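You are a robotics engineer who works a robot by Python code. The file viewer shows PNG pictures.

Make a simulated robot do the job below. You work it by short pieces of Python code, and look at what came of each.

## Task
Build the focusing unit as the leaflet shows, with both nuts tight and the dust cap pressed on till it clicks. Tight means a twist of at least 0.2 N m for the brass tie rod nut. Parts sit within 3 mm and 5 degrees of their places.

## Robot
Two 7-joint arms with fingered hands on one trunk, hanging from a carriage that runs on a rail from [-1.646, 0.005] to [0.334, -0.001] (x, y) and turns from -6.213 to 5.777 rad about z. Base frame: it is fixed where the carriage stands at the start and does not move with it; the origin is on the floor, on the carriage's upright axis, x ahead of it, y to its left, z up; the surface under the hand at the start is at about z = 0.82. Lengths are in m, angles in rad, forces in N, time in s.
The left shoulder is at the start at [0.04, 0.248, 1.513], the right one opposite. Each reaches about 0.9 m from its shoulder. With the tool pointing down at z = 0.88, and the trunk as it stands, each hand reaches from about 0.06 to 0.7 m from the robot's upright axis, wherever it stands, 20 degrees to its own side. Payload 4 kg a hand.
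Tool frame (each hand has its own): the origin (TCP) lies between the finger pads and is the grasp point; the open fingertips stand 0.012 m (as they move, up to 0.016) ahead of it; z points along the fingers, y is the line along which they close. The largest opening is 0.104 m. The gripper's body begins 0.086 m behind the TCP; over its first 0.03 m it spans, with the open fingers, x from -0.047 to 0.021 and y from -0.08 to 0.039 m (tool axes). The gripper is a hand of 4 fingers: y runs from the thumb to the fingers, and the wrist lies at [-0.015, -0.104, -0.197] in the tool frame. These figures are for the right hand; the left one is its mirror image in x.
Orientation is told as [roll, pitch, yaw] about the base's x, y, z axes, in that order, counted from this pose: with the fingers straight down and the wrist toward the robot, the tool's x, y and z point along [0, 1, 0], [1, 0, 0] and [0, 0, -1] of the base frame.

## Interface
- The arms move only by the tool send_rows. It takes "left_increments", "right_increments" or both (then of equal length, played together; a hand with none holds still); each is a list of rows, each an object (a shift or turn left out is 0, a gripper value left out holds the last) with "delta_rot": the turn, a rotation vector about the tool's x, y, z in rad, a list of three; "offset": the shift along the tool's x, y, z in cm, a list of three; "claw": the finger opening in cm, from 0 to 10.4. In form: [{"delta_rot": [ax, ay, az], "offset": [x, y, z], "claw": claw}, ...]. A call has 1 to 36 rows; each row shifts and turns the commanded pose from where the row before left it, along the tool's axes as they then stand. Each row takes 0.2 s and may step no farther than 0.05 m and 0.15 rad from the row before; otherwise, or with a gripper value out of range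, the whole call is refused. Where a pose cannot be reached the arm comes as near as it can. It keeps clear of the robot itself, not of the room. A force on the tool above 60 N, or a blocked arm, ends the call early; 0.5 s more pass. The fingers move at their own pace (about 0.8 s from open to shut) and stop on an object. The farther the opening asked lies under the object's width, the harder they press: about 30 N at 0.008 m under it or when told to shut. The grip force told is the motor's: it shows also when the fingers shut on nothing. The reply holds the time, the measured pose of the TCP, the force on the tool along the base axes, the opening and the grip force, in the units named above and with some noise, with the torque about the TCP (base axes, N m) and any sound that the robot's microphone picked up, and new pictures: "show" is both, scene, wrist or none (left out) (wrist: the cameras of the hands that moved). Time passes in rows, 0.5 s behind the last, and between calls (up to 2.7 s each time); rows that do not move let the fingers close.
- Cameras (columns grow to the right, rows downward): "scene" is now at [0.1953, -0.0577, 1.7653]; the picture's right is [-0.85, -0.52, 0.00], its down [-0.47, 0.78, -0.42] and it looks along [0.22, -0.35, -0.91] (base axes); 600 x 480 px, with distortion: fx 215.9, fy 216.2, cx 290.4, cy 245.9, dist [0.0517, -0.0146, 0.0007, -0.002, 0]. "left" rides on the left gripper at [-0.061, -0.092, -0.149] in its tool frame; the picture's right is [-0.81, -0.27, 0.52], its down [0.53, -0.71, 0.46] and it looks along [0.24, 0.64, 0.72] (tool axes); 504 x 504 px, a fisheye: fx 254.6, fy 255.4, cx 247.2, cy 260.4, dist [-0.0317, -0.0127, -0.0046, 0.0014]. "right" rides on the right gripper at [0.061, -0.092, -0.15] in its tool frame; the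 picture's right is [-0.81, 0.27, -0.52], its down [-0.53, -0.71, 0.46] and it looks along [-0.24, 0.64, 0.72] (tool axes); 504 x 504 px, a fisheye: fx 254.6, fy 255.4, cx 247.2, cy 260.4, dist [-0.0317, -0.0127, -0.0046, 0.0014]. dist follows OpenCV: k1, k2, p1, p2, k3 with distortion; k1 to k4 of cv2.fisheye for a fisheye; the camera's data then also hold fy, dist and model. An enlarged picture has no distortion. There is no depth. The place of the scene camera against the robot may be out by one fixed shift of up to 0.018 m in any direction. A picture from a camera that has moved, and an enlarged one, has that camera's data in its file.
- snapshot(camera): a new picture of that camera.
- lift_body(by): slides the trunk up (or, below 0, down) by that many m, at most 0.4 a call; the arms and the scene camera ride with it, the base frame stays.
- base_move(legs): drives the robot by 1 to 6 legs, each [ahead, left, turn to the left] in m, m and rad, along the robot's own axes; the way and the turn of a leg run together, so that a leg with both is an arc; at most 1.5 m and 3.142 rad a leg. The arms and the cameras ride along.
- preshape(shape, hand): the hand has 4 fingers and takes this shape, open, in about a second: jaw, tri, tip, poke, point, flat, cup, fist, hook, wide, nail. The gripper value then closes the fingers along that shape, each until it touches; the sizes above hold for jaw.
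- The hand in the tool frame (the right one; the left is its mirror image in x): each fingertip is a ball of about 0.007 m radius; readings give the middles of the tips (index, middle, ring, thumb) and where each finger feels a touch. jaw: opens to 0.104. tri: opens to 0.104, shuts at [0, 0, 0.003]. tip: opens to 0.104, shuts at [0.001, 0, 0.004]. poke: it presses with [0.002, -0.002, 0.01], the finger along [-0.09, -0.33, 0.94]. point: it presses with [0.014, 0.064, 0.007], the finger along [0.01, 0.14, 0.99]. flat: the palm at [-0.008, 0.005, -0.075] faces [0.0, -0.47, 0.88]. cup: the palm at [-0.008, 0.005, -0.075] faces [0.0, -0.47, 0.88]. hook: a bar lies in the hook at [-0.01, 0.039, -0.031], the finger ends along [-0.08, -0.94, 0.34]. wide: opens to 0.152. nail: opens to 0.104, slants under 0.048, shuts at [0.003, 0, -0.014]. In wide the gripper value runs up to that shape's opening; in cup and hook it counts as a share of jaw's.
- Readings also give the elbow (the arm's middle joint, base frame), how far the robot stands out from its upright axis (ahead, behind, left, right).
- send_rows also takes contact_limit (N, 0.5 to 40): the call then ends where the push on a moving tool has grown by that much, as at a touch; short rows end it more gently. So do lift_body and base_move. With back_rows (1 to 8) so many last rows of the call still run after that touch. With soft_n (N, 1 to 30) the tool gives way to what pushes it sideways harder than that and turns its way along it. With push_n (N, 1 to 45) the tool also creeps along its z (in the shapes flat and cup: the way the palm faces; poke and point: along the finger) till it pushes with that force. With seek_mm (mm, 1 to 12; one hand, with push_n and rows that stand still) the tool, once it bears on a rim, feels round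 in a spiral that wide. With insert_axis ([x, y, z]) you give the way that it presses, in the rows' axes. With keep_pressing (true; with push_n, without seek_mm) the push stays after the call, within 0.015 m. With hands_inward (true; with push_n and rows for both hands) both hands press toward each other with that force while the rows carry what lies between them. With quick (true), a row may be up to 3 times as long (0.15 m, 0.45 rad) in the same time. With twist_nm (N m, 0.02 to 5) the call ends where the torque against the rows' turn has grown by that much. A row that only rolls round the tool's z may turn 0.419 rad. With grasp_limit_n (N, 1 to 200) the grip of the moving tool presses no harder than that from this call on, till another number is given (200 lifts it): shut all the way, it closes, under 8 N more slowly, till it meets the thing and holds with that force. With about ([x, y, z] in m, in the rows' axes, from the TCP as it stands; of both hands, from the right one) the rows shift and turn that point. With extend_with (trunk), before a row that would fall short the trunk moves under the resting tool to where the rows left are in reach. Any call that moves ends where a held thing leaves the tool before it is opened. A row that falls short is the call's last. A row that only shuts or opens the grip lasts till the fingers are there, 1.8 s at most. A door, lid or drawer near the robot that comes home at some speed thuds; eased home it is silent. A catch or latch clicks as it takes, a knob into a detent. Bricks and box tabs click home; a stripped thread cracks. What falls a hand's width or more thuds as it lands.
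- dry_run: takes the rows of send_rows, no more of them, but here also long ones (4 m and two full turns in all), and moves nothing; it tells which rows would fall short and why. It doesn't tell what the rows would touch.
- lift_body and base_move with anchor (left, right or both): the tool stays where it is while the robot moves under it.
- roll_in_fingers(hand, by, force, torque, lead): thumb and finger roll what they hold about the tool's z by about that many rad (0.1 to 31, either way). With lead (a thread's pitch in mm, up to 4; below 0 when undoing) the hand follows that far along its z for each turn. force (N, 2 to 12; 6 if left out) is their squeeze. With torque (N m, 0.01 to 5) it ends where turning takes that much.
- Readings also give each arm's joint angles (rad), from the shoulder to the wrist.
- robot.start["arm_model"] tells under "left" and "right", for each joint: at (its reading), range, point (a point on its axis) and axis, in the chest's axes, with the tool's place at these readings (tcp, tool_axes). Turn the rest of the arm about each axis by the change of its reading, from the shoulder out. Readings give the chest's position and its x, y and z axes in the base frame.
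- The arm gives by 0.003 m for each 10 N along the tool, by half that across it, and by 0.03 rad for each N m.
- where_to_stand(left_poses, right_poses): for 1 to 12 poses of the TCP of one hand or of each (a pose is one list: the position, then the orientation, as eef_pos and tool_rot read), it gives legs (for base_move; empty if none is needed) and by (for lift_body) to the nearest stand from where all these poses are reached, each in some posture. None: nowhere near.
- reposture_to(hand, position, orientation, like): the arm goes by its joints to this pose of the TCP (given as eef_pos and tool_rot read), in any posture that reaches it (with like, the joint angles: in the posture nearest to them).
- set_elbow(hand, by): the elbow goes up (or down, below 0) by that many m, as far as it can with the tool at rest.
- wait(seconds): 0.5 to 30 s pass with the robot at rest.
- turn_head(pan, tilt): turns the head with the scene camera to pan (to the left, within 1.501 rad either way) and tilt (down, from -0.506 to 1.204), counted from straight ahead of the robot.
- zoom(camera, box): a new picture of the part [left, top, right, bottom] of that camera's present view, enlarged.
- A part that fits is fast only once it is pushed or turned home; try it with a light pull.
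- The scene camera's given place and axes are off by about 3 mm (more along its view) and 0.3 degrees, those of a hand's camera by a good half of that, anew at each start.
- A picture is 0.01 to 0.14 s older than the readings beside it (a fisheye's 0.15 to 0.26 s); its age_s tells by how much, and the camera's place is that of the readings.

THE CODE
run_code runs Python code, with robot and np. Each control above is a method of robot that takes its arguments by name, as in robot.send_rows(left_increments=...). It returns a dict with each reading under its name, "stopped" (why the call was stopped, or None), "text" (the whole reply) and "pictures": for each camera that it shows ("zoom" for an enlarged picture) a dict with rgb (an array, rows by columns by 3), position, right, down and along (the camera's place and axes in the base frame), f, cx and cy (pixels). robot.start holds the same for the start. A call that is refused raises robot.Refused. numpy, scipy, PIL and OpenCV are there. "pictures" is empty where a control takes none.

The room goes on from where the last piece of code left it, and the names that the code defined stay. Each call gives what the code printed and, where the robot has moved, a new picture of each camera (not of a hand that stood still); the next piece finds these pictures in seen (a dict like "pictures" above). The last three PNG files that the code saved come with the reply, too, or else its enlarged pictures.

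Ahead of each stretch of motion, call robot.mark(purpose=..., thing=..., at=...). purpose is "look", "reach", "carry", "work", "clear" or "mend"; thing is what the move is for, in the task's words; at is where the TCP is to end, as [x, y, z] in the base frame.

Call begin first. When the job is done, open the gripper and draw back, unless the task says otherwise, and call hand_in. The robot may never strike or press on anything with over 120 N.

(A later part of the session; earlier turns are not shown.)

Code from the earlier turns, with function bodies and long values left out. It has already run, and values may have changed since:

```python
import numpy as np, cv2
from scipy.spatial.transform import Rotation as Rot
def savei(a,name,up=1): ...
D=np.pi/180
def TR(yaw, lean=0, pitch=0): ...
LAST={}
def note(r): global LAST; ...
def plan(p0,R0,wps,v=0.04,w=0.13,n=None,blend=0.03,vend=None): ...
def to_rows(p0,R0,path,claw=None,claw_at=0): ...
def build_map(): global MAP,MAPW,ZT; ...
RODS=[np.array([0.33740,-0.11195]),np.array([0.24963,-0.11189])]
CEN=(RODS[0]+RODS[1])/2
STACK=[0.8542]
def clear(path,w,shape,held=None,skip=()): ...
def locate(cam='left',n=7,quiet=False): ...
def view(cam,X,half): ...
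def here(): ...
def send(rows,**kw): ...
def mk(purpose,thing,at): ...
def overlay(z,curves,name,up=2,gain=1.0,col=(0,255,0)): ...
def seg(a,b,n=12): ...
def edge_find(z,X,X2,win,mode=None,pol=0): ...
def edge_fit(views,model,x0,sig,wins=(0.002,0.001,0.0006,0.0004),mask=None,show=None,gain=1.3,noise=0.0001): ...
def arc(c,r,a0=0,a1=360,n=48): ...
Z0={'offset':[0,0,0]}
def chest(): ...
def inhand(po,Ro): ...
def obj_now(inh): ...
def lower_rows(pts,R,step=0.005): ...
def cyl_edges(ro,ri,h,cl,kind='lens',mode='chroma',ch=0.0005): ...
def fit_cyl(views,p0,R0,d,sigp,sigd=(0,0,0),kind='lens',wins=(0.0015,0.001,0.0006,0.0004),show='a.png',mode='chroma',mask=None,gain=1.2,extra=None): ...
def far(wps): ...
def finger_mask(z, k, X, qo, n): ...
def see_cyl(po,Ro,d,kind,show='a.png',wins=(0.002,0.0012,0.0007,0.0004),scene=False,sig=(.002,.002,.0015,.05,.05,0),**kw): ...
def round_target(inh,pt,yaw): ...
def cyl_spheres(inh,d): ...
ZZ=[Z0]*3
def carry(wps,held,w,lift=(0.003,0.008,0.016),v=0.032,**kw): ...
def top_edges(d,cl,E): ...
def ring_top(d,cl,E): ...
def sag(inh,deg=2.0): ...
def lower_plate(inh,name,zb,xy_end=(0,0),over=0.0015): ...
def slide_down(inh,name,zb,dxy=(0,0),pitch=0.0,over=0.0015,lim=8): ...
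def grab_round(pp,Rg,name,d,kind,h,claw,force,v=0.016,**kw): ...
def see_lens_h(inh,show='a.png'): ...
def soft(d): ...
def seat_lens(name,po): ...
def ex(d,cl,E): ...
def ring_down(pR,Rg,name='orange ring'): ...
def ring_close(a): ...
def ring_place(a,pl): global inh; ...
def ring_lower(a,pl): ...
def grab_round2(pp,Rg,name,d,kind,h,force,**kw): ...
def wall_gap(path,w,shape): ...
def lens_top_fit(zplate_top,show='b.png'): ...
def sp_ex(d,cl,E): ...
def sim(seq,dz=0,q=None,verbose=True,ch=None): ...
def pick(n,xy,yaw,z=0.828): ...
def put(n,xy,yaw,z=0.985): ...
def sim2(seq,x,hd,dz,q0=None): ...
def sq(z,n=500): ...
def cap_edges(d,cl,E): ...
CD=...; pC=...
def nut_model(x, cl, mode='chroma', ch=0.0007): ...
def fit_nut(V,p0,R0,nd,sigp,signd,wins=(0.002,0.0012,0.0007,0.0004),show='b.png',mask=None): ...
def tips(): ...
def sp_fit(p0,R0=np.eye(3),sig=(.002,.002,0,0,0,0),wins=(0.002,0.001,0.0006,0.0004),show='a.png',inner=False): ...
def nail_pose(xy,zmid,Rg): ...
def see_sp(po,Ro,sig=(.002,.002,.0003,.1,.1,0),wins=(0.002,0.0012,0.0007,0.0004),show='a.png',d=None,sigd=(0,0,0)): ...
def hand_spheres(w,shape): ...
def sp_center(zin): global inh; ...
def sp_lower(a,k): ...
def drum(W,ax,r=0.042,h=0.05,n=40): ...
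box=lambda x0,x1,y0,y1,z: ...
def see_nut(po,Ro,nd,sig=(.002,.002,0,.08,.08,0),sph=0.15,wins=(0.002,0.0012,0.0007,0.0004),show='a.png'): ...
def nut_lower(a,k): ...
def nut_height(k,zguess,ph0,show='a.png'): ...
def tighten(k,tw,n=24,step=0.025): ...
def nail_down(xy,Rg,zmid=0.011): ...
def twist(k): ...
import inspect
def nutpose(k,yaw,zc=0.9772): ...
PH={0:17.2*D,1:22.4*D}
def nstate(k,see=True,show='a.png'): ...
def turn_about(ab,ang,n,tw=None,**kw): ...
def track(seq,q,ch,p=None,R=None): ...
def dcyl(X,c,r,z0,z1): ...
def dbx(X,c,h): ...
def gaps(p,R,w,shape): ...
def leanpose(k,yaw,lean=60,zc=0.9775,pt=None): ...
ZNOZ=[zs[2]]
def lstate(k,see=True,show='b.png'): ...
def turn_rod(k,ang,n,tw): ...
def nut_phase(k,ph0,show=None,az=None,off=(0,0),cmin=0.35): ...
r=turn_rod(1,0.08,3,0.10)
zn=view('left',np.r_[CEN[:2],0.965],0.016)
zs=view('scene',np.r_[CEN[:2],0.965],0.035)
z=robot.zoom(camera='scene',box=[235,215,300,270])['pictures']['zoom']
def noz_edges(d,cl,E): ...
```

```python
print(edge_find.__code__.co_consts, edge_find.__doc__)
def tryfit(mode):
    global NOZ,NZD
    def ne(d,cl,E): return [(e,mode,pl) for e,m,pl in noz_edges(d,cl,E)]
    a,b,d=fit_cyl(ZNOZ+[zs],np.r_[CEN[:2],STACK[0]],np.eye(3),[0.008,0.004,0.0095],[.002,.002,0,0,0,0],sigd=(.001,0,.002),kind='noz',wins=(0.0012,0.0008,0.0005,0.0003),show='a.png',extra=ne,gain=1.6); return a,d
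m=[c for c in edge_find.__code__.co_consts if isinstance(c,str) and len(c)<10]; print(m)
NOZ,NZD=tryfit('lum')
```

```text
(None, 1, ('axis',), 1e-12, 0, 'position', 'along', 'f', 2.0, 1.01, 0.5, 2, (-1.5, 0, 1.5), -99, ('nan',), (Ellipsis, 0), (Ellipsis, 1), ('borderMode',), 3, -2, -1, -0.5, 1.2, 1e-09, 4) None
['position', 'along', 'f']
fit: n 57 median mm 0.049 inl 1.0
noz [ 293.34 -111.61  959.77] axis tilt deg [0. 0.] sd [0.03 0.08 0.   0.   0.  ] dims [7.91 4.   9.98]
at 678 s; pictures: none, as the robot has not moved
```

```python
HC=0.0125+0.004
for yaw in (-10,-20,-30,-40,-50,-70,-90,-110):
    Rg=TR(yaw); pgc=np.r_[pC[:2],ZT+HC]
    q,e,el=track([(pgc,Rg)],np.array(LAST['left_joint angles']),chest())[0]
    print(yaw,gaps(pgc,Rg,0.042,'tri'),clear([(pgc+[0,0,0.001],Rg),(pgc,Rg)],0.042,'tri'),np.round(q,2),round(e,3))
for yaw in (-30,-45,-60,-75,-90):
    Rg=TR(yaw); pn=np.r_[NOZ[:2],STACK[0]+HC]; print(yaw,gaps(pn,Rg,0.04,'tri'))
```

```text
-10 {'plate': (35, 0), 'nozzle': (53, 0), 'A': (35, 0), 'B': (64, 0)} {'stack': (np.float64(37.5), 1.0, 0), 'table': (np.float64(6.5), 1.0, 29), 'leaflet': (np.float64(26.8), 1.0, 29)} [-0.39  0.45 -0.39  1.6  -0.4  -1.28  2.03] 0.0
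-20 {'plate': (25, 0), 'nozzle': (43, 0), 'A': (21, 0), 'B': (57, 0)} {'rodA': (np.float64(29.0), 1.0, 0), 'stack': (np.float64(26.6), 1.0, 0), 'table': (np.float64(6.5), 1.0, 29), 'leaflet': (np.float64(22.8), 1.0, 29)} [-0.4   0.55 -0.47  1.62 -0.4  -1.2   2.  ] 0.0
-30 {'plate': (17, 0), 'nozzle': (38, 0), 'A': (10, 0), 'B': (56, 0)} {'rodA': (np.float64(17.8), 1.0, 0), 'stack': (np.float64(18.6), 1.0, 0), 'table': (np.float64(6.5), 1.0, 29), 'leaflet': (np.float64(19.4), 1.0, 29)} [-0.39  0.65 -0.56  1.64 -0.4  -1.11  1.98] 0.0
-40 {'plate': (13, 0), 'nozzle': (38, 0), 'A': (5, 0), 'B': (60, 0)} {'rodA': (np.float64(11.4), 1.0, 0), 'stack': (np.float64(15.1), 1.0, 0), 'table': (np.float64(6.5), 1.0, 29), 'leaflet': (np.float64(16.6), 1.0, 29)} [-0.38  0.74 -0.64  1.65 -0.42 -1.02  1.97] 0.0
-50 {'plate': (14, 0), 'nozzle': (43, 0), 'A': (4, 0), 'B': (69, 0)} {'rodA': (np.float64(11.2), 1.0, 0), 'stack': (np.float64(16.9), 1.0, 0), 'table': (np.float64(6.5), 1.0, 29), 'leaflet': (np.float64(14.4), 1.0, 29)} [-0.35  0.83 -0.72  1.65 -0.45 -0.92  1.95] 0.0
-70 {'plate': (22, 2), 'nozzle': (54, 2), 'A': (20, 0), 'B': (79, 2)} {'rodA': (np.float64(28.3), 1.0, 0), 'stack': (np.float64(24.8), 1.0, 2), 'table': (np.float64(6.5), 1.0, 29), 'leaflet': (np.float64(12.0), 1.0, 29)} [-0.28  0.96 -0.87  1.64 -0.55 -0.7   1.91] 0.0
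-90 {'plate': (15, 2), 'nozzle': (60, 2), 'A': (17, 2), 'B': (94, 2)} {'rodA': (np.float64(26.2), 1.0, 2), 'stack': (np.float64(19.6), 1.0, 2), 'table': (np.float64(6.5), 1.0, 29), 'leaflet': (np.float64(12.7), 1.0, 29)} [-0.21  1.05 -0.98  1.6  -0.73 -0.47  1.9 ] 0.0
-110 {'plate': (42, 2), 'nozzle': (89, 2), 'A': (40, 2), 'B': (126, 2)} {'table': (np.float64(6.5), 1.0, 29), 'leaflet': (np.float64(11.2), 1.0, 33)} [-0.18  1.08 -0.97  1.54 -1.07 -0.19  1.98] 0.0
-30 {'plate': (6, 29), 'nozzle': (12, 25), 'A': (-4, 33), 'B': (5, 25)}
-45 {'plate': (6, 29), 'nozzle': (12, 29), 'A': (1, 33), 'B': (11, 25)}
-60 {'plate': (6, 29), 'nozzle': (12, 29), 'A': (8, 33), 'B': (18, 25)}
-75 {'plate': (6, 29), 'nozzle': (12, 25), 'A': (16, 33), 'B': (25, 25)}
-90 {'plate': (6, 29), 'nozzle': (12, 25), 'A': (21, 35), 'B': (25, 29)}
at 678 s; pictures: none, as the robot has not moved
```

```python
Rg=TR(-70); pgc=np.r_[pC[:2],ZT+HC]
p,R=here(); hov=pgc+[0,0,0.065]
first=[(p+[0,0,h],R) for h in (0.004,0.013)]
wps=far([(p+[0.004,-0.003,0.04],R),(np.array([0.345,-0.175,1.035]),TR(-108,28)),(np.r_[pgc[:2]+[-0.004,0.004],0.975],Rg),(hov,Rg)])
path=first+plan(first[-1][0],R,wps,v=0.035,w=0.13,blend=0.035)
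print(len(path)); print([min(v[0] for v in gaps(a,b,0.036,'tip').values()) for a,b in path]); print(clear([(p,R)]+path,0.036,'tip'))
print(clear([path[-1],path[-1]],0.104,'tri'),gaps(*path[-1],0.104,'tri'))
rows=[{'claw':3.6}]+to_rows(p,R,path)+[Z0]
print(robot.dry_run(left_increments=rows)['text'])
for q,e,el in track(path[::3],np.array(LAST['left_joint angles']),chest()): print(np.round(q,2),round(e,3))
```

```text
21
[4, 7, 19, 32, 37, 37, 37, 38, 40, 44, 49, 52, 55, 59, 62, 70, 80, 88, 86, 78, 68]
{'rodA': (np.float64(39.9), 7.5, 25), 'rodB': (np.float64(12.6), 0.0, 29), 'stack': (np.float64(12.1), 0.0, 25)}
{'leaflet': (np.float64(20.5), 0.0, 29)} {'plate': (68, 24), 'nozzle': (92, 2), 'A': (68, 2), 'B': (105, 2)}
every row is in reach
left fingertips at the last pose, as now bent (base frame): [[0.437, -0.263, 0.897], [0.439, -0.243, 0.959], [0.455, -0.236, 0.965], [0.425, -0.233, 0.899]]
[-0.46  1.   -1.32  1.94 -1.76 -1.03  0.86] 0.0
[-0.5   1.09 -1.29  2.11 -1.64 -1.07  0.83] 0.0
[-0.52  1.12 -1.2   2.23 -1.35 -1.16  0.94] 0.0
[-0.5   1.18 -1.08  2.36 -1.   -1.23  1.06] 0.0
[-0.46  1.26 -0.94  2.38 -0.67 -1.22  1.3 ] 0.0
[-0.45  1.32 -0.83  2.27 -0.49 -1.06  1.67] 0.0
[-0.41  1.23 -0.77  2.03 -0.4  -0.86  1.88] 0.0
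at 678 s; pictures: scene
```

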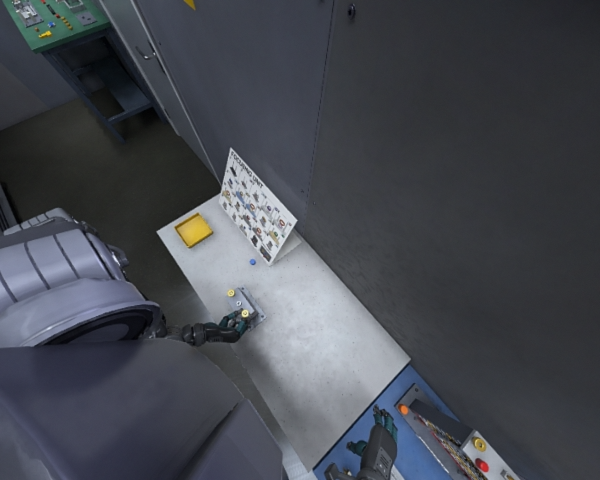

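```python
hov=pgc+[0,0,0.075]
wps=far([(p+[0.004,-0.003,0.04],R),(np.array([0.345,-0.175,1.035]),TR(-108,28)),(np.r_[pgc[:2]+[-0.004,0.004],0.98],Rg),(hov,Rg)])
path=first+plan(first[-1][0],R,wps,v=0.035,w=0.13,blend=0.035)
rows=[{'claw':3.6}]+to_rows(p,R,path)+[Z0]
mk('reach','dust cap',pgc)
r=send(rows); r=robot.preshape(shape='tri',hand='left'); note(r); locate()
a,b=see_cyl(pC,np.eye(3),CD,'cap',extra=cap_edges,sig=(.003,.003,.0001,.001,.001,0),wins=(0.003,0.002,0.0012,0.0007,0.0004))
nut_phase(0,-5.5*D,off=(-.4,.4)); nut_phase(1,11*D,off=(-.4,.4),show='b.png')
```

```text
t 684.1 stopped: None | pos [ 432.  -246.1  911.2] rpy [ -0.4    0.11 -70.93] F [0.9, 0.3, -0.3] T [0.0, 0.01, 0.0] w 0.039 g 0.1
   q [-0.382, 1.145, -0.78, 1.93, -0.421, -0.801, 1.848] elbow [0.5883, 0.0232, 1.3661] chest z 1.5149
    left_fingertips: [[0.0001, 0.0241, 0.0039], [0.0096, -0.0037, -0.0482], [0.0247, -0.0074, -0.0556], [0.0003, -0.0261, 0.0026]]
    left joints allow a turn about the tool's z of: [5.236, -2.618]
locate: n 101 of 128 rms 0.048 sd [0.05 0.07 0.04 0.24 0.17 0.09] 
   TCP in map [ 432.77 -246.76  911.46] rpy [ -0.43   0.24 -70.74] map-reading [ 0.87 -0.76  0.46] [1.9 1.1 3.4]
fit: n 59 median mm 0.028 inl 0.97
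cap [ 435.08 -244.17  821.84] axis tilt deg [0. 0.] sd [0.12 0.08 0.32 0.99 1.01] dims [11.86  8.   17.39]
phase -5.7 n 180 r 12.5 centre off [-0.26  0.35] rms 0.045
phase 10.7 n 180 r 12.46 centre off [-0.23  0.4 ] rms 0.042
at 685 s; pictures: scene, left, a.png, b.png
```

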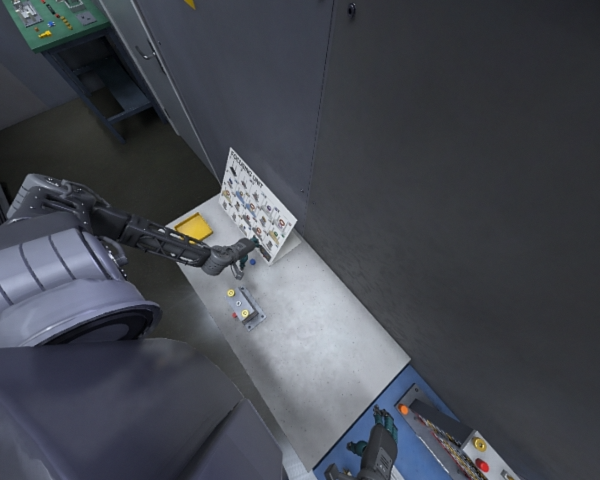

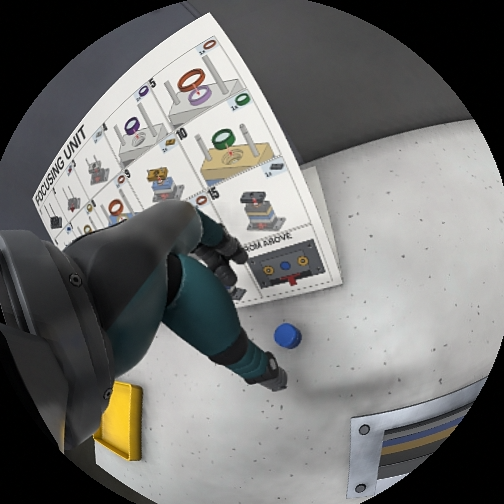

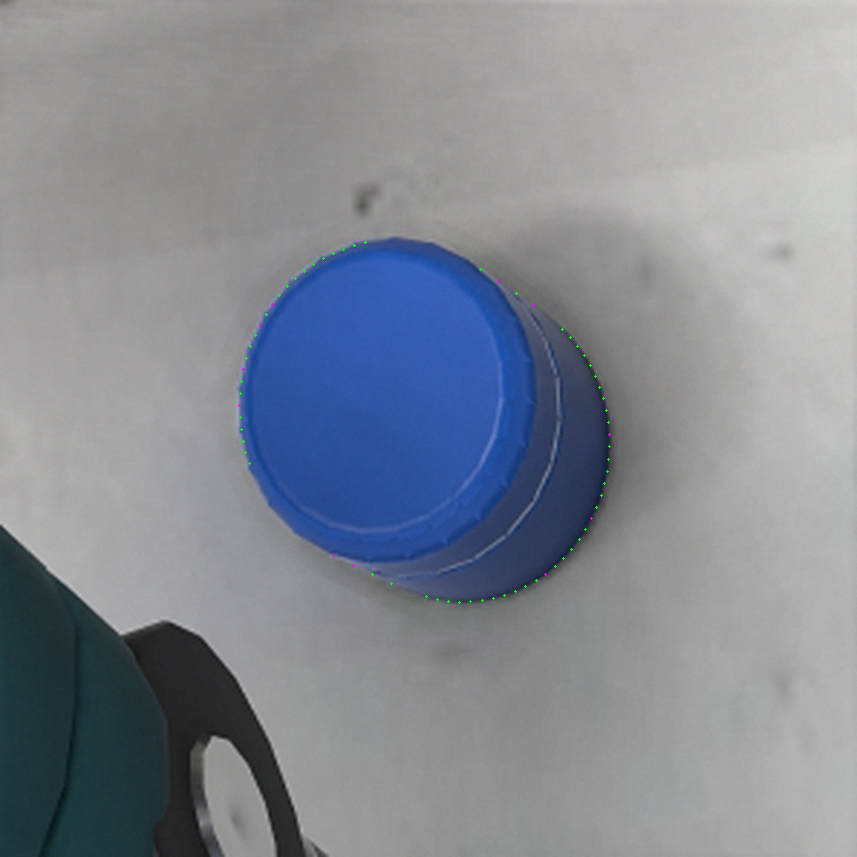

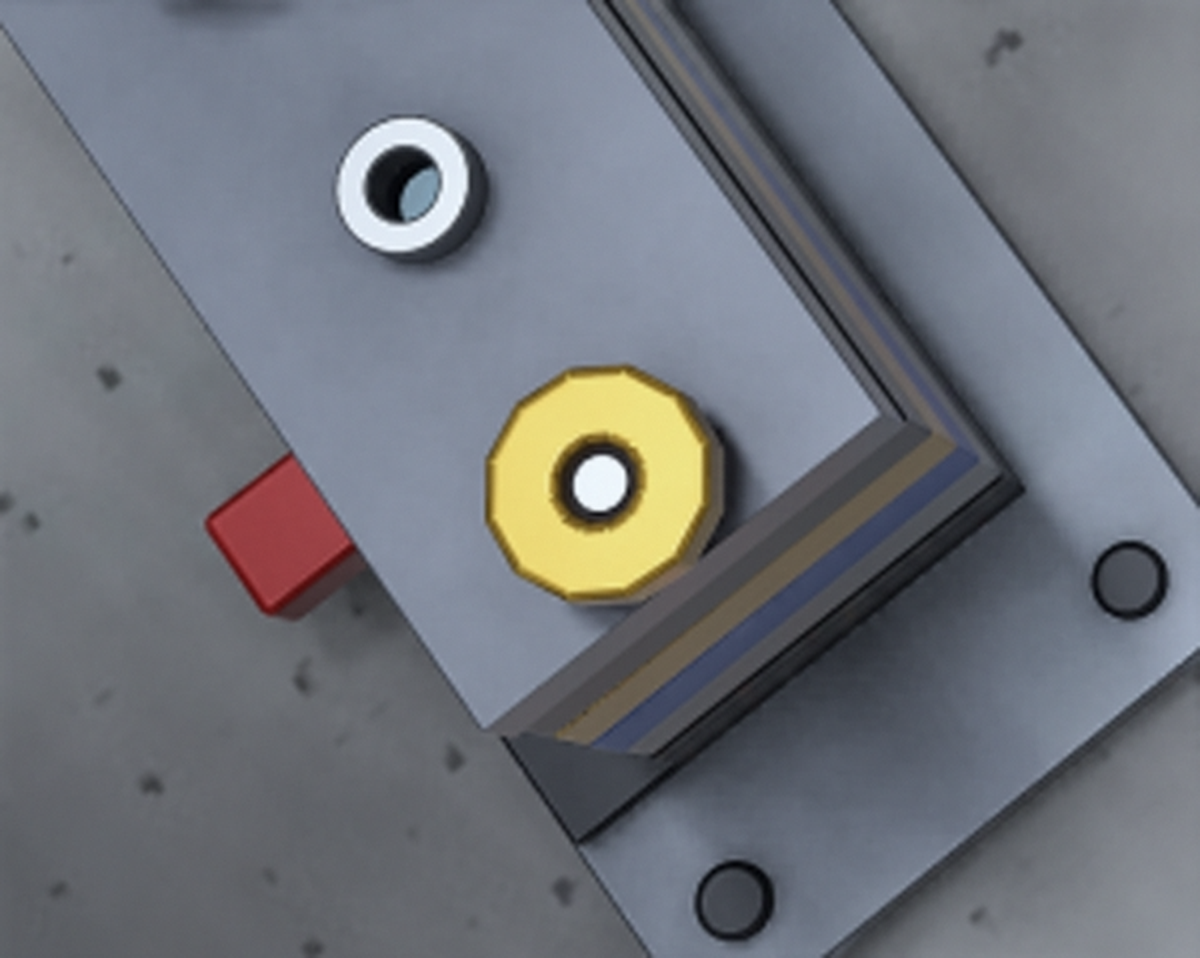

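```python
V=[view('left',pC+[0,0,0.009],0.017)]
a,b,d=fit_cyl(V,np.r_[pC[:2],ZT],np.eye(3),CD,[.003,.003,0,0,0,0],sigd=(.0005,0,.001),kind='cap',extra=cap_edges,mask=finger_mask,wins=(0.0012,0.0007,0.0004),show=None)
pC=np.r_[a[:2],ZT]; CD=np.array(d)
pg=np.r_[pC[:2],ZT+HC]-(Rg@[0,0.0004,0])*[1,1,0]; p,R=here(); pm=np.r_[p[:2]+soft(pg-p)[:2],pg[2]]
rows=lower_rows([(pm+[0,0,0.060],0.008),(pm+[0,0,0.018],0.014),(pm+[0,0,0.006],0.007),(pm+[0,0,0.001],0.005)],Rg); rows[0]['claw']=3.9
r=send(rows+ZZ); locate(); p,R=here(); e=pg-p; print('left to go',np.round(e*1000,2))
z=view('left',pC+[0,0,0.009],0.035); savei(z['rgb'],'a.png',1.4)
```

```text
fit: n 59 median mm 0.018 inl 1.0
cap [ 435.6  -244.53  820.56] axis tilt deg [0. 0.] sd [0.06 0.05 0.   0.   0.  ] dims [11.95  8.   17.29]
t 687.6 stopped: None | pos [ 433.8 -246.1  836.9] rpy [ -0.11  -0.23 -70.19] F [0.6, -0.1, 0.7] T [-0.04, 0.02, -0.02] w 0.0392 g 0.1
   q [-0.311, 0.939, -0.824, 1.637, -0.559, -0.686, 1.883] elbow [0.5504, 0.0287, 1.3126] chest z 1.5169
    left_mean force: [-0.25, 0.11, 0.12]
    left_fingertips: [[-0.009, 0.0265, 0.0043], [0.0098, 0.0261, 0.0031], [0.0247, -0.0073, -0.0554], [-0.0006, -0.0271, 0.003]]
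    left joints allow a turn about the tool's z of: [5.585, -3.491]
locate: n 76 of 96 rms 0.043 sd [0.05 0.05 0.04 0.21 0.21 0.12] 
   TCP in map [ 434.9  -246.21  837.63] rpy [ -0.14  -0.22 -70.24] map-reading [ 1.1  -0.11  0.73] [ 0.   0.4 -0.9]
left to go [ 0.56  2.05 -0.57]
at 688 s; pictures: scene, left, a.png
```

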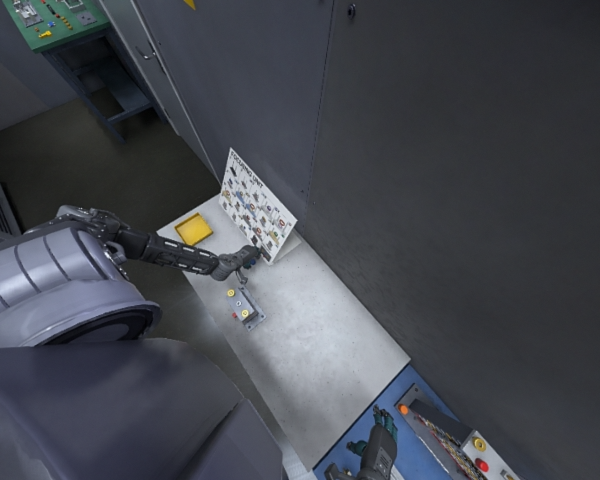

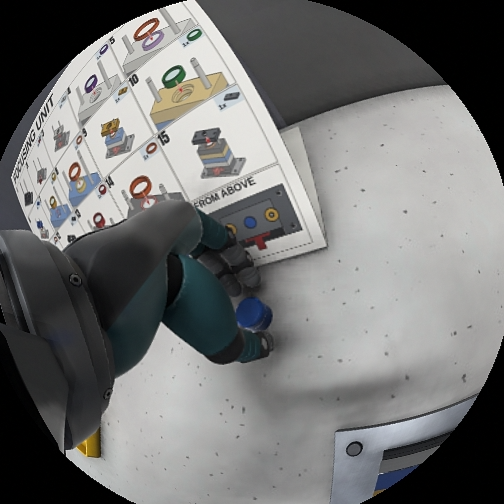

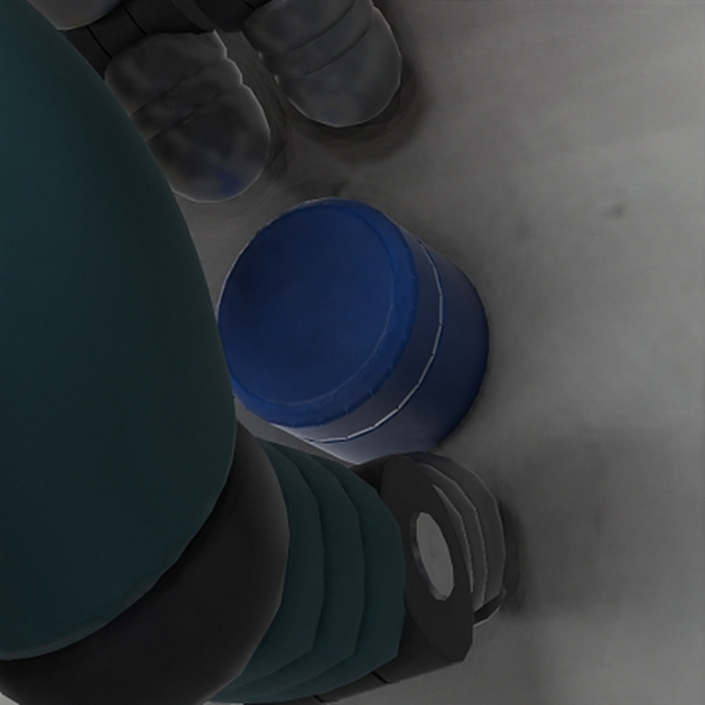

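```python
e2=np.r_[e[:2]*0.7,-0.0015]
r=send([{'offset':list(R.T@e2*100)},{'claw':0.0},Z0,Z0],grasp_limit_n=10); locate()
a,b=see_cyl(pC,np.eye(3),CD,'cap',extra=cap_edges,wins=(0.003,0.002,0.0012,0.0007,0.0004),sig=(.002,.002,.0003,.03,.03,0)); inh=inhand(a,b); print('in hand',np.round(inh[0]*1000,2),np.round(inh[1][:,2],3))
```

```text
t 689.7 stopped: None | pos [ 434.  -244.8  835.6] rpy [ -0.11  -0.23 -70.19] F [0.3, 0.1, 0.4] T [0.04, 0.0, 0.01] w 0.0171 g 7.9
   q [-0.316, 0.937, -0.822, 1.634, -0.565, -0.684, 1.89] elbow [0.5535, 0.029, 1.3116] chest z 1.5169
    left_mean force: [0.12, 0.06, 0.32]
    left_fingertips: [[-0.0086, 0.0116, 0.0039], [0.0087, 0.0161, 0.0034], [0.0257, -0.0072, -0.0618], [0.0005, -0.0178, 0.0031]]
    left_touch: [[-0.0071, 0.0082, 0.0042], [0.0055, 0.0103, 0.0029], -, [0.0002, -0.0136, 0.0029]]
    left joints allow a turn about the tool's z of: [5.585, -3.491]
locate: n 76 of 101 rms 0.048 sd [0.04 0.05 0.04 0.22 0.2  0.11] 
   TCP in map [ 435.71 -244.25  836.43] rpy [ -0.12  -0.21 -70.24] map-reading [1.71 0.55 0.83] [ 0.3  0.2 -0.9]
fit: n 39 median mm 0.025 inl 1.0
cap [ 436.19 -243.59  820.59] axis tilt deg [-0.45  0.81] sd [ 0.17  0.23  0.23 27.25 22.8 ] dims [11.95  8.   17.29]
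in hand [ 0.71 -0.52 15.84] [-0.005 -0.012 -1.   ]
at 690 s; pictures: scene, left, a.png
```

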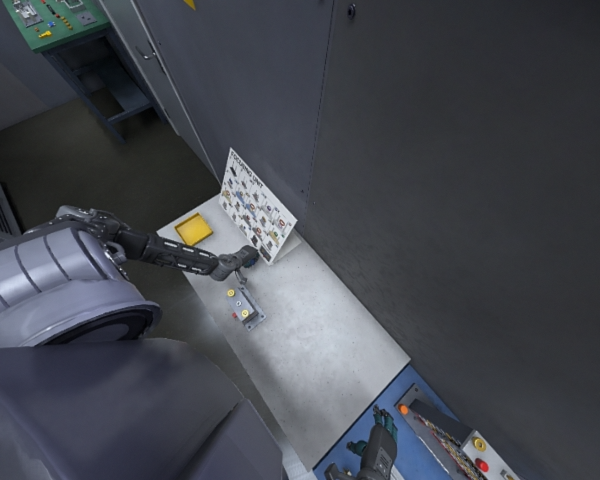

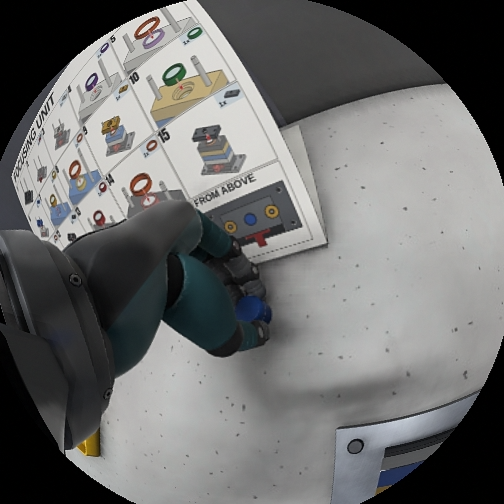

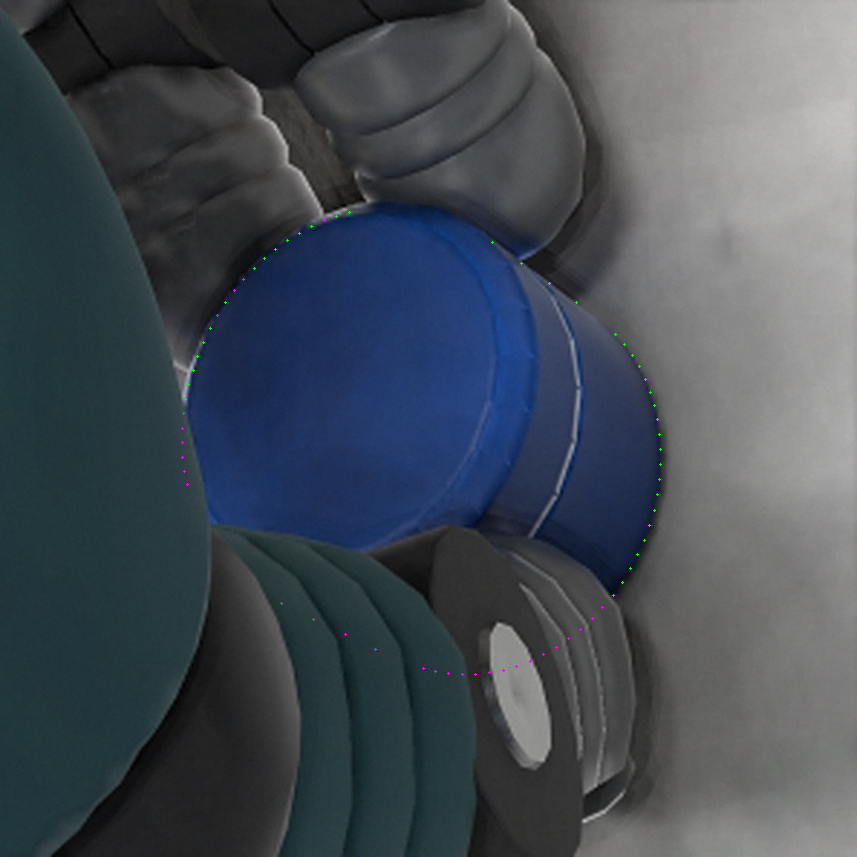

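```python
inh=inhand(np.r_[a[:2],ZT],np.eye(3)); INH0=inh
ZN=STACK[0]+NZD[2]
pt,Rt=round_target(inh,np.r_[NOZ[:2],ZN+0.008],-80)
p,R=here()
rows=carry([(np.array([-0.004,0.004,0.13]),None),(np.array([0.375,-0.19,1.022]),TR(-76)),(pt+[0.004,-0.004,0.026],Rt),(pt,Rt)],cyl_spheres(inh,CD),0.017,v=0.032,blend=0.03)
# own check along the rows
pp,RR=p.copy(),R.copy(); gm=[]
for rw in rows:
    pp=pp+RR@np.array(rw.get('offset',[0,0,0]))/100; RR=RR@Rot.from_rotvec(rw.get('delta_rot',[0,0,0])).as_matrix(); g=gaps(pp,RR,0.02,'tri')
    c=(pp+RR@inh[0])[None]; gm.append((min(v[0] for v in g.values()),round(float(min(dcyl(c,RODS[0],0.025,0.96,0.9825)[0],dbx(c,np.r_[CEN[:2],0.89],np.array([0.072,0.043,0.0698]))[0]))*1000)))
print(gm)
```

```text
rows 18 {'rodA': (np.float64(24.8), 15.0, 33), 'rodB': (np.float64(28.5), 15.0, 43), 'stack': (np.float64(18.7), 15.0, 45), 'table': (np.float64(0.0), 0.0, 37), 'leaflet': (np.float64(22.1), 0.0, 29)} every row is in reach
[(22, 113), (25, 113), (30, 113), (40, 113), (62, 111), (84, 110), (89, 103), (81, 84), (66, 66), (58, 54), (40, 40), (31, 25), (31, 21), (21, 18), (16, 19), (16, 19), (16, 19), (16, 19)]
at 690 s; pictures: scene
```

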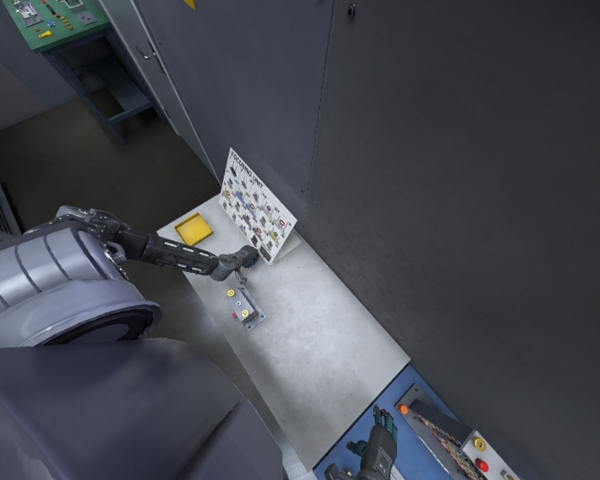

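```python
mk('carry','dust cap',pt-[0,0,0.018])
r=send(rows); locate()
po,Ro=obj_now(inh)
a,b=see_cyl(po,Ro,CD,'cap',extra=cap_edges,wins=(0.002,0.0012,0.0007,0.0004),sig=(.001,.001,.0007,.03,.03,0)); i2=inhand(a,b); print('in hand',np.round(i2[0]*1000,2),np.round(i2[1][:,2],3),'was',np.round(inh[0]*1000,2),np.round(inh[1][:,2],3))
print('cap - nozzle',np.round((a-np.r_[NOZ[:2],ZN])*1000,2))
z=view('left',np.r_[NOZ[:2],ZN+0.005],0.028); overlay(z,[arc(np.r_[NOZ[:2],ZN],0.0074,0,360,60),arc(np.r_[NOZ[:2],ZN],0.0045,0,360,40)],'b.png',gain=1.3)
```

```text
t 693.4 stopped: None | pos [ 291.1 -112.5  992.6] rpy [ 6.000e-02  1.700e-01 -7.998e+01] F [-0.4, -0.7, -1.2] T [0.0, 0.02, 0.0] w 0.017 g 9.9
   q [-0.632, 1.108, -0.967, 2.323, -0.792, -1.162, 1.785] elbow [0.5786, 0.067, 1.3739] chest z 1.5171
    left_mean force: [0.15, 0.01, 0.15]
    left_fingertips: [[-0.0086, 0.0116, 0.0039], [0.0087, 0.0161, 0.0034], [0.025, -0.0035, -0.0649], [0.0005, -0.0178, 0.0031]]
    left_touch: [[-0.007, 0.0076, 0.0045], [0.0059, 0.0109, 0.0029], -, [0.0015, -0.0125, 0.0031]]
    left joints allow a turn about the tool's z of: [1.222, -2.269]
locate: n 192 of 253 rms 0.078 sd [0.04 0.04 0.03 0.12 0.08 0.05] 
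   TCP in map [ 292.24 -113.35  993.42] rpy [-4.000e-02  1.900e-01 -7.995e+01] map-reading [ 1.14 -0.85  0.82] [-0.   1.7  0.6]
fit: n 34 median mm 0.023 inl 0.94
cap [ 292.89 -112.78  977.54] axis tilt deg [-0.47  0.27] sd [ 0.16  0.25  0.32 27.29 18.13] dims [11.95  8.   17.29]
in hand [ 0.75 -0.4  15.88] [-0.008 -0.009 -1.   ] was [ 0.71 -0.52 15.87] [-0.002  0.004 -1.   ]
cap - nozzle [-0.45 -1.17  7.79]
at 693 s; pictures: scene, left, a.png, b.png
```

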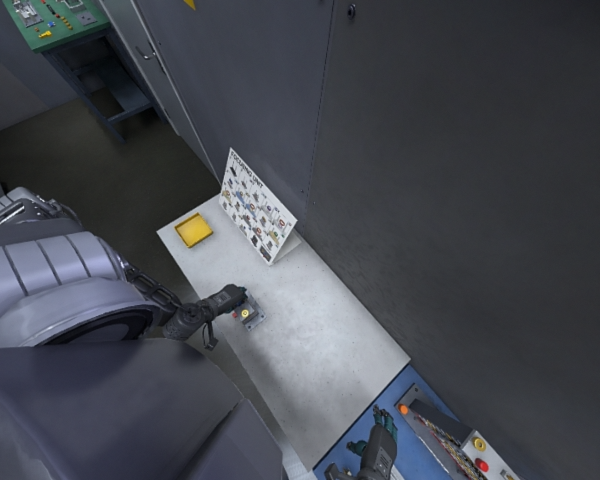

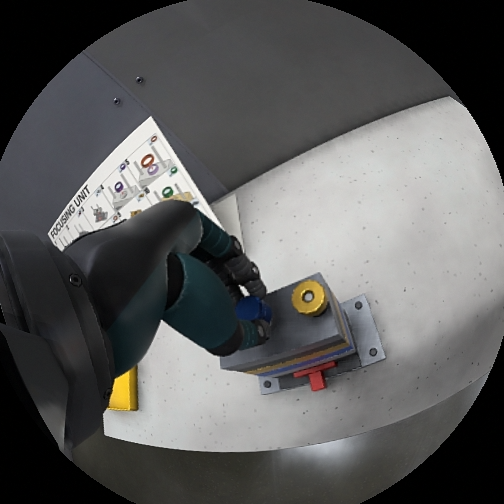

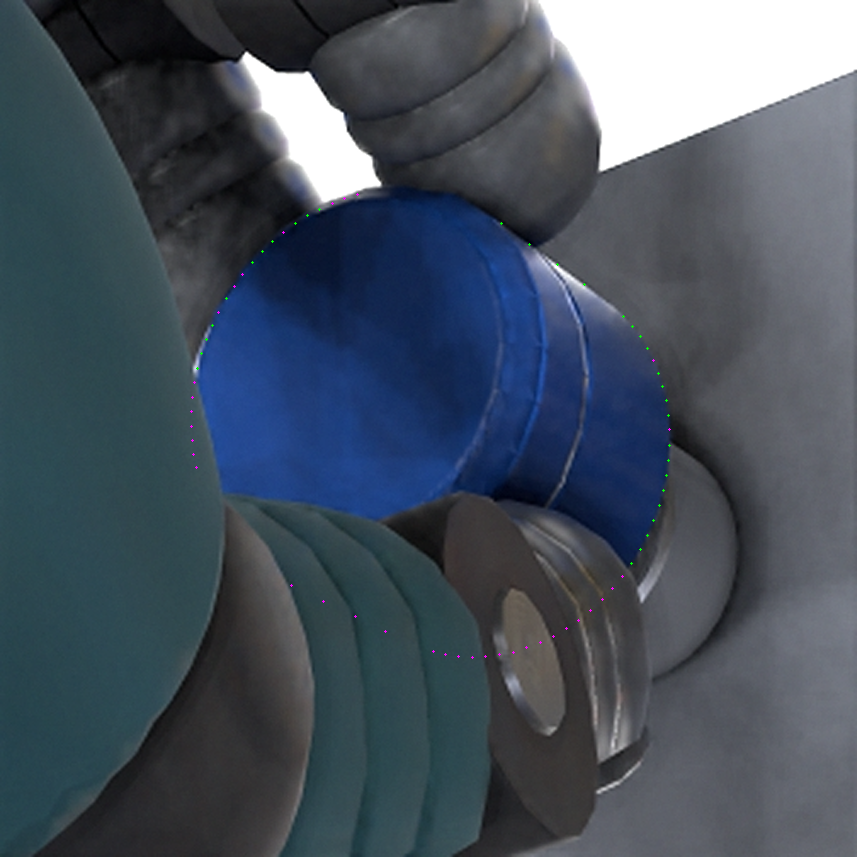

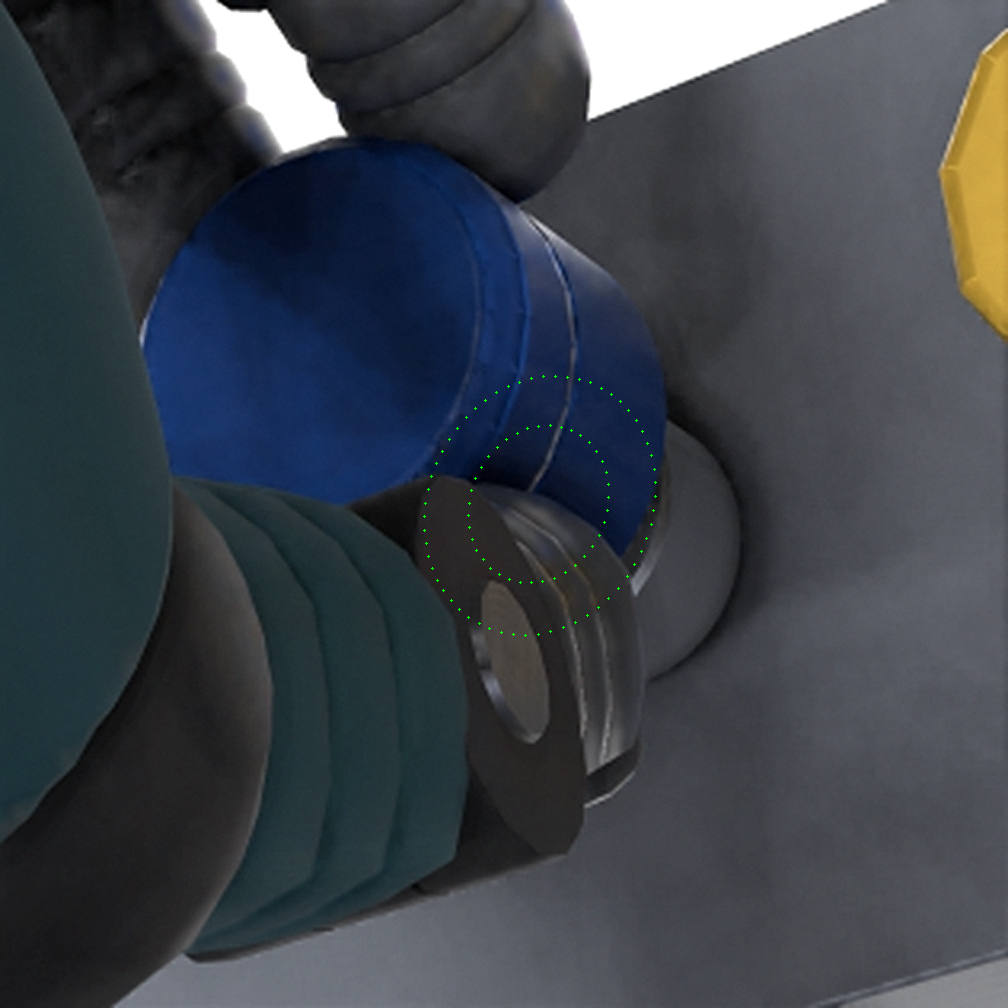

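```python
inh=((i2[0]+inh[0])/2,inh[1])
po,Ro=obj_now(inh); p,R=here(); e=np.r_[NOZ[:2],ZN+0.0015]-po; print(np.round(e*1000,2))
d=soft(e)+[0,0,e[2]]
r=send([{'offset':list(R.T@(d*[1,1,0.5])*100)},{'offset':list(R.T@(d*[0,0,0.5])*100)}]+ZZ); locate()
po,Ro=obj_now(inh); print('cap - nozzle',np.round((po-np.r_[NOZ[:2],ZN])*1000,2),np.round(Ro[:2,2]/D,2))
z=view('left',np.r_[NOZ[:2],ZN+0.003],0.022); overlay(z,[arc(np.r_[NOZ[:2],STACK[0]],0.0079,0,360,60),arc(np.r_[NOZ[:2],po[2]+0.0003],CD[0]-0.0001,0,360,80)],'b.png',gain=1.3)
```

```text
[ 0.48  1.12 -6.3 ]
t 694.5 stopped: None | pos [ 291.  -112.2  987.3] rpy [ 6.000e-02  1.700e-01 -7.998e+01] F [-0.2, 0.3, 0.1] T [-0.03, 0.02, -0.02] w 0.017 g 9.9
   q [-0.628, 1.1, -0.969, 2.304, -0.796, -1.152, 1.789] elbow [0.5794, 0.0694, 1.369] chest z 1.5171
    left_mean force: [-0.29, -0.26, -0.23]
    left_fingertips: [[-0.0086, 0.0116, 0.0039], [0.0087, 0.0161, 0.0034], [0.025, -0.0035, -0.0649], [0.0005, -0.0178, 0.0031]]
    left_touch: [[-0.0073, 0.0079, 0.0044], [0.0063, 0.0109, 0.0032], -, [0.001, -0.0107, 0.0027]]
    left joints allow a turn about the tool's z of: [1.222, -2.269]
locate: n 178 of 244 rms 0.076 sd [0.04 0.04 0.03 0.12 0.09 0.06] 
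   TCP in map [ 292.61 -113.28  988.13] rpy [ -0.08   0.21 -79.95] map-reading [ 1.61 -1.08  0.83] [0.3 2.4 0.6]
cap - nozzle [-0.13 -1.04  2.5 ] [ 0.03 -0.42]
at 695 s; pictures: scene, left, b.png
```

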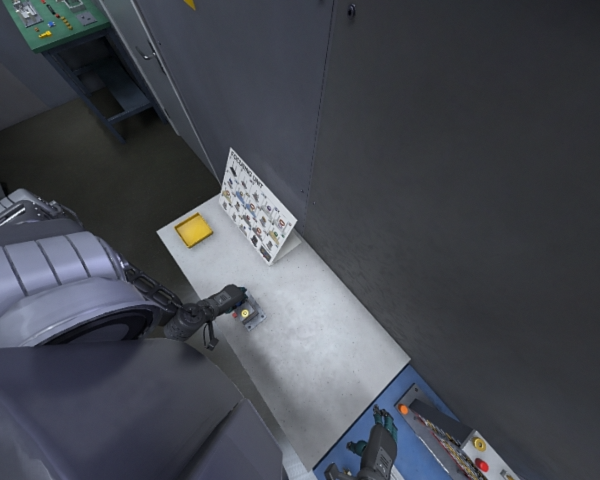

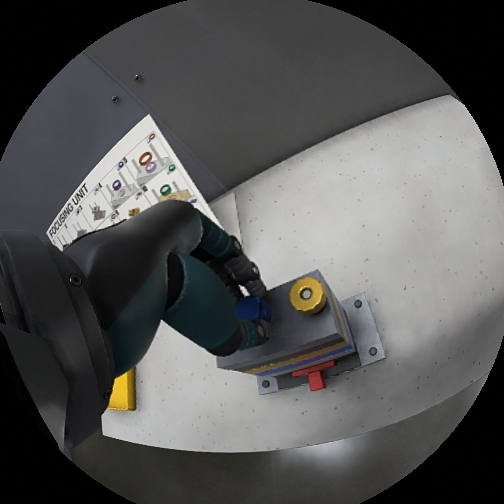

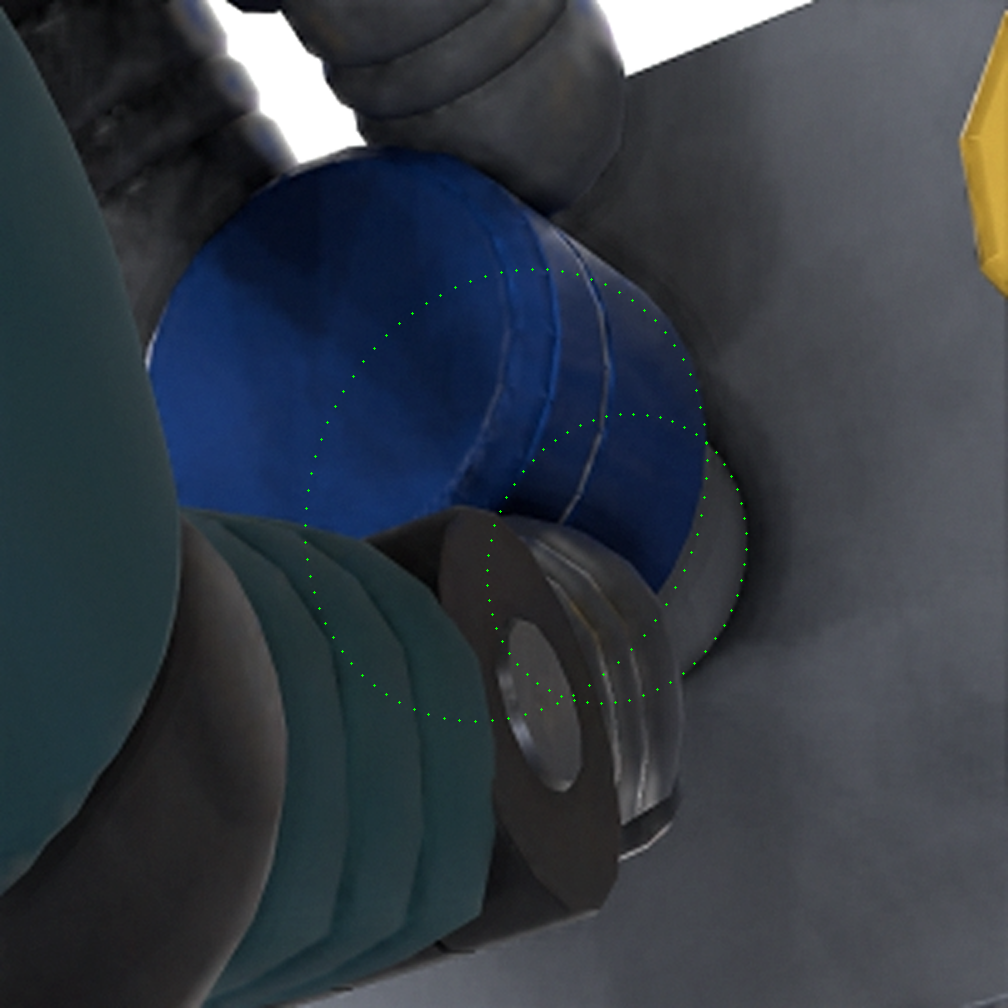

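```python
p,R=here(); e=np.r_[NOZ[:2],ZN]-po
rows=[{'offset':list(R.T@np.r_[e[:2],-0.0005]*100)},Z0]+[{'offset':list(R.T@np.array([0,0,-0.0015])*100)}]*8
r=send(rows,contact_limit=3); locate(); print([l for l in r['text'].split('\n') if 'sound' in l or 'heard' in l or 'click' in l])
po,Ro=obj_now(inh); print('cap - seat (by hand)',np.round((po-np.r_[NOZ[:2],STACK[0]])*1000,2),np.round(Ro[:2,2]/D,2))
a,b=see_cyl(po,Ro,CD,'cap',extra=cap_edges,wins=(0.002,0.0012,0.0007,0.0004),sig=(.001,.001,.001,.03,.03,0)); i2=inhand(a,b); print('in hand',np.round(i2[0]*1000,2),'cap - seat (seen)',np.round((a-np.r_[NOZ[:2],STACK[0]])*1000,2))
```

```text
t 696.6 stopped: stopped in row 8 (left hand): the force on the tool changed by as much as was asked; the commanded pose now lies on the row's line, as far along as the tool got | pos [ 291.3 -111.   982.9] rpy [-6.000e-02  1.700e-01 -7.993e+01] F [-1.0, -0.6, -0.6] T [0.01, 0.0, 0.01] w 0.014 g 9.7
   q [-0.63, 1.091, -0.969, 2.286, -0.805, -1.141, 1.798] elbow [0.5771, 0.0723, 1.3699] chest z 1.517
    left_fingertips: [[-0.008, 0.0089, 0.0035], [0.009, 0.0135, 0.0027], [0.025, -0.0035, -0.0649], [-0.0016, -0.0134, 0.0025]]
    left_touch: [[-0.0074, 0.0077, 0.0029], [0.0071, 0.0101, 0.0061], -, [0.0005, -0.0105, 0.0029]]
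    left joints allow a turn about the tool's z of: [1.222, -2.269]
    stopped in row 8 (left hand): the force on the tool changed by as much as was asked; the commanded pose now lies on the row's line, as far along as the tool got
locate: n 185 of 249 rms 0.071 sd [0.04 0.04 0.03 0.11 0.08 0.05] 
   TCP in map [ 292.79 -111.83  982.83] rpy [ -0.13   0.21 -79.94] map-reading [ 1.49 -0.83 -0.07] [ 0.4  1.4 -0.2]
[]
cap - seat (by hand) [0.04 0.4  7.18] [ 0.08 -0.41]
fit: n 26 median mm 0.047 inl 0.96
cap [ 295.34 -113.74  966.92] axis tilt deg [-14.81   6.08] sd [ 0.36  0.4   0.97 21.35 17.31] dims [11.95  8.   17.29]
in hand [ 2.21  2.38 15.89] cap - seat (seen) [ 1.99 -2.14  7.15]
at 697 s; pictures: scene, left, a.png
```

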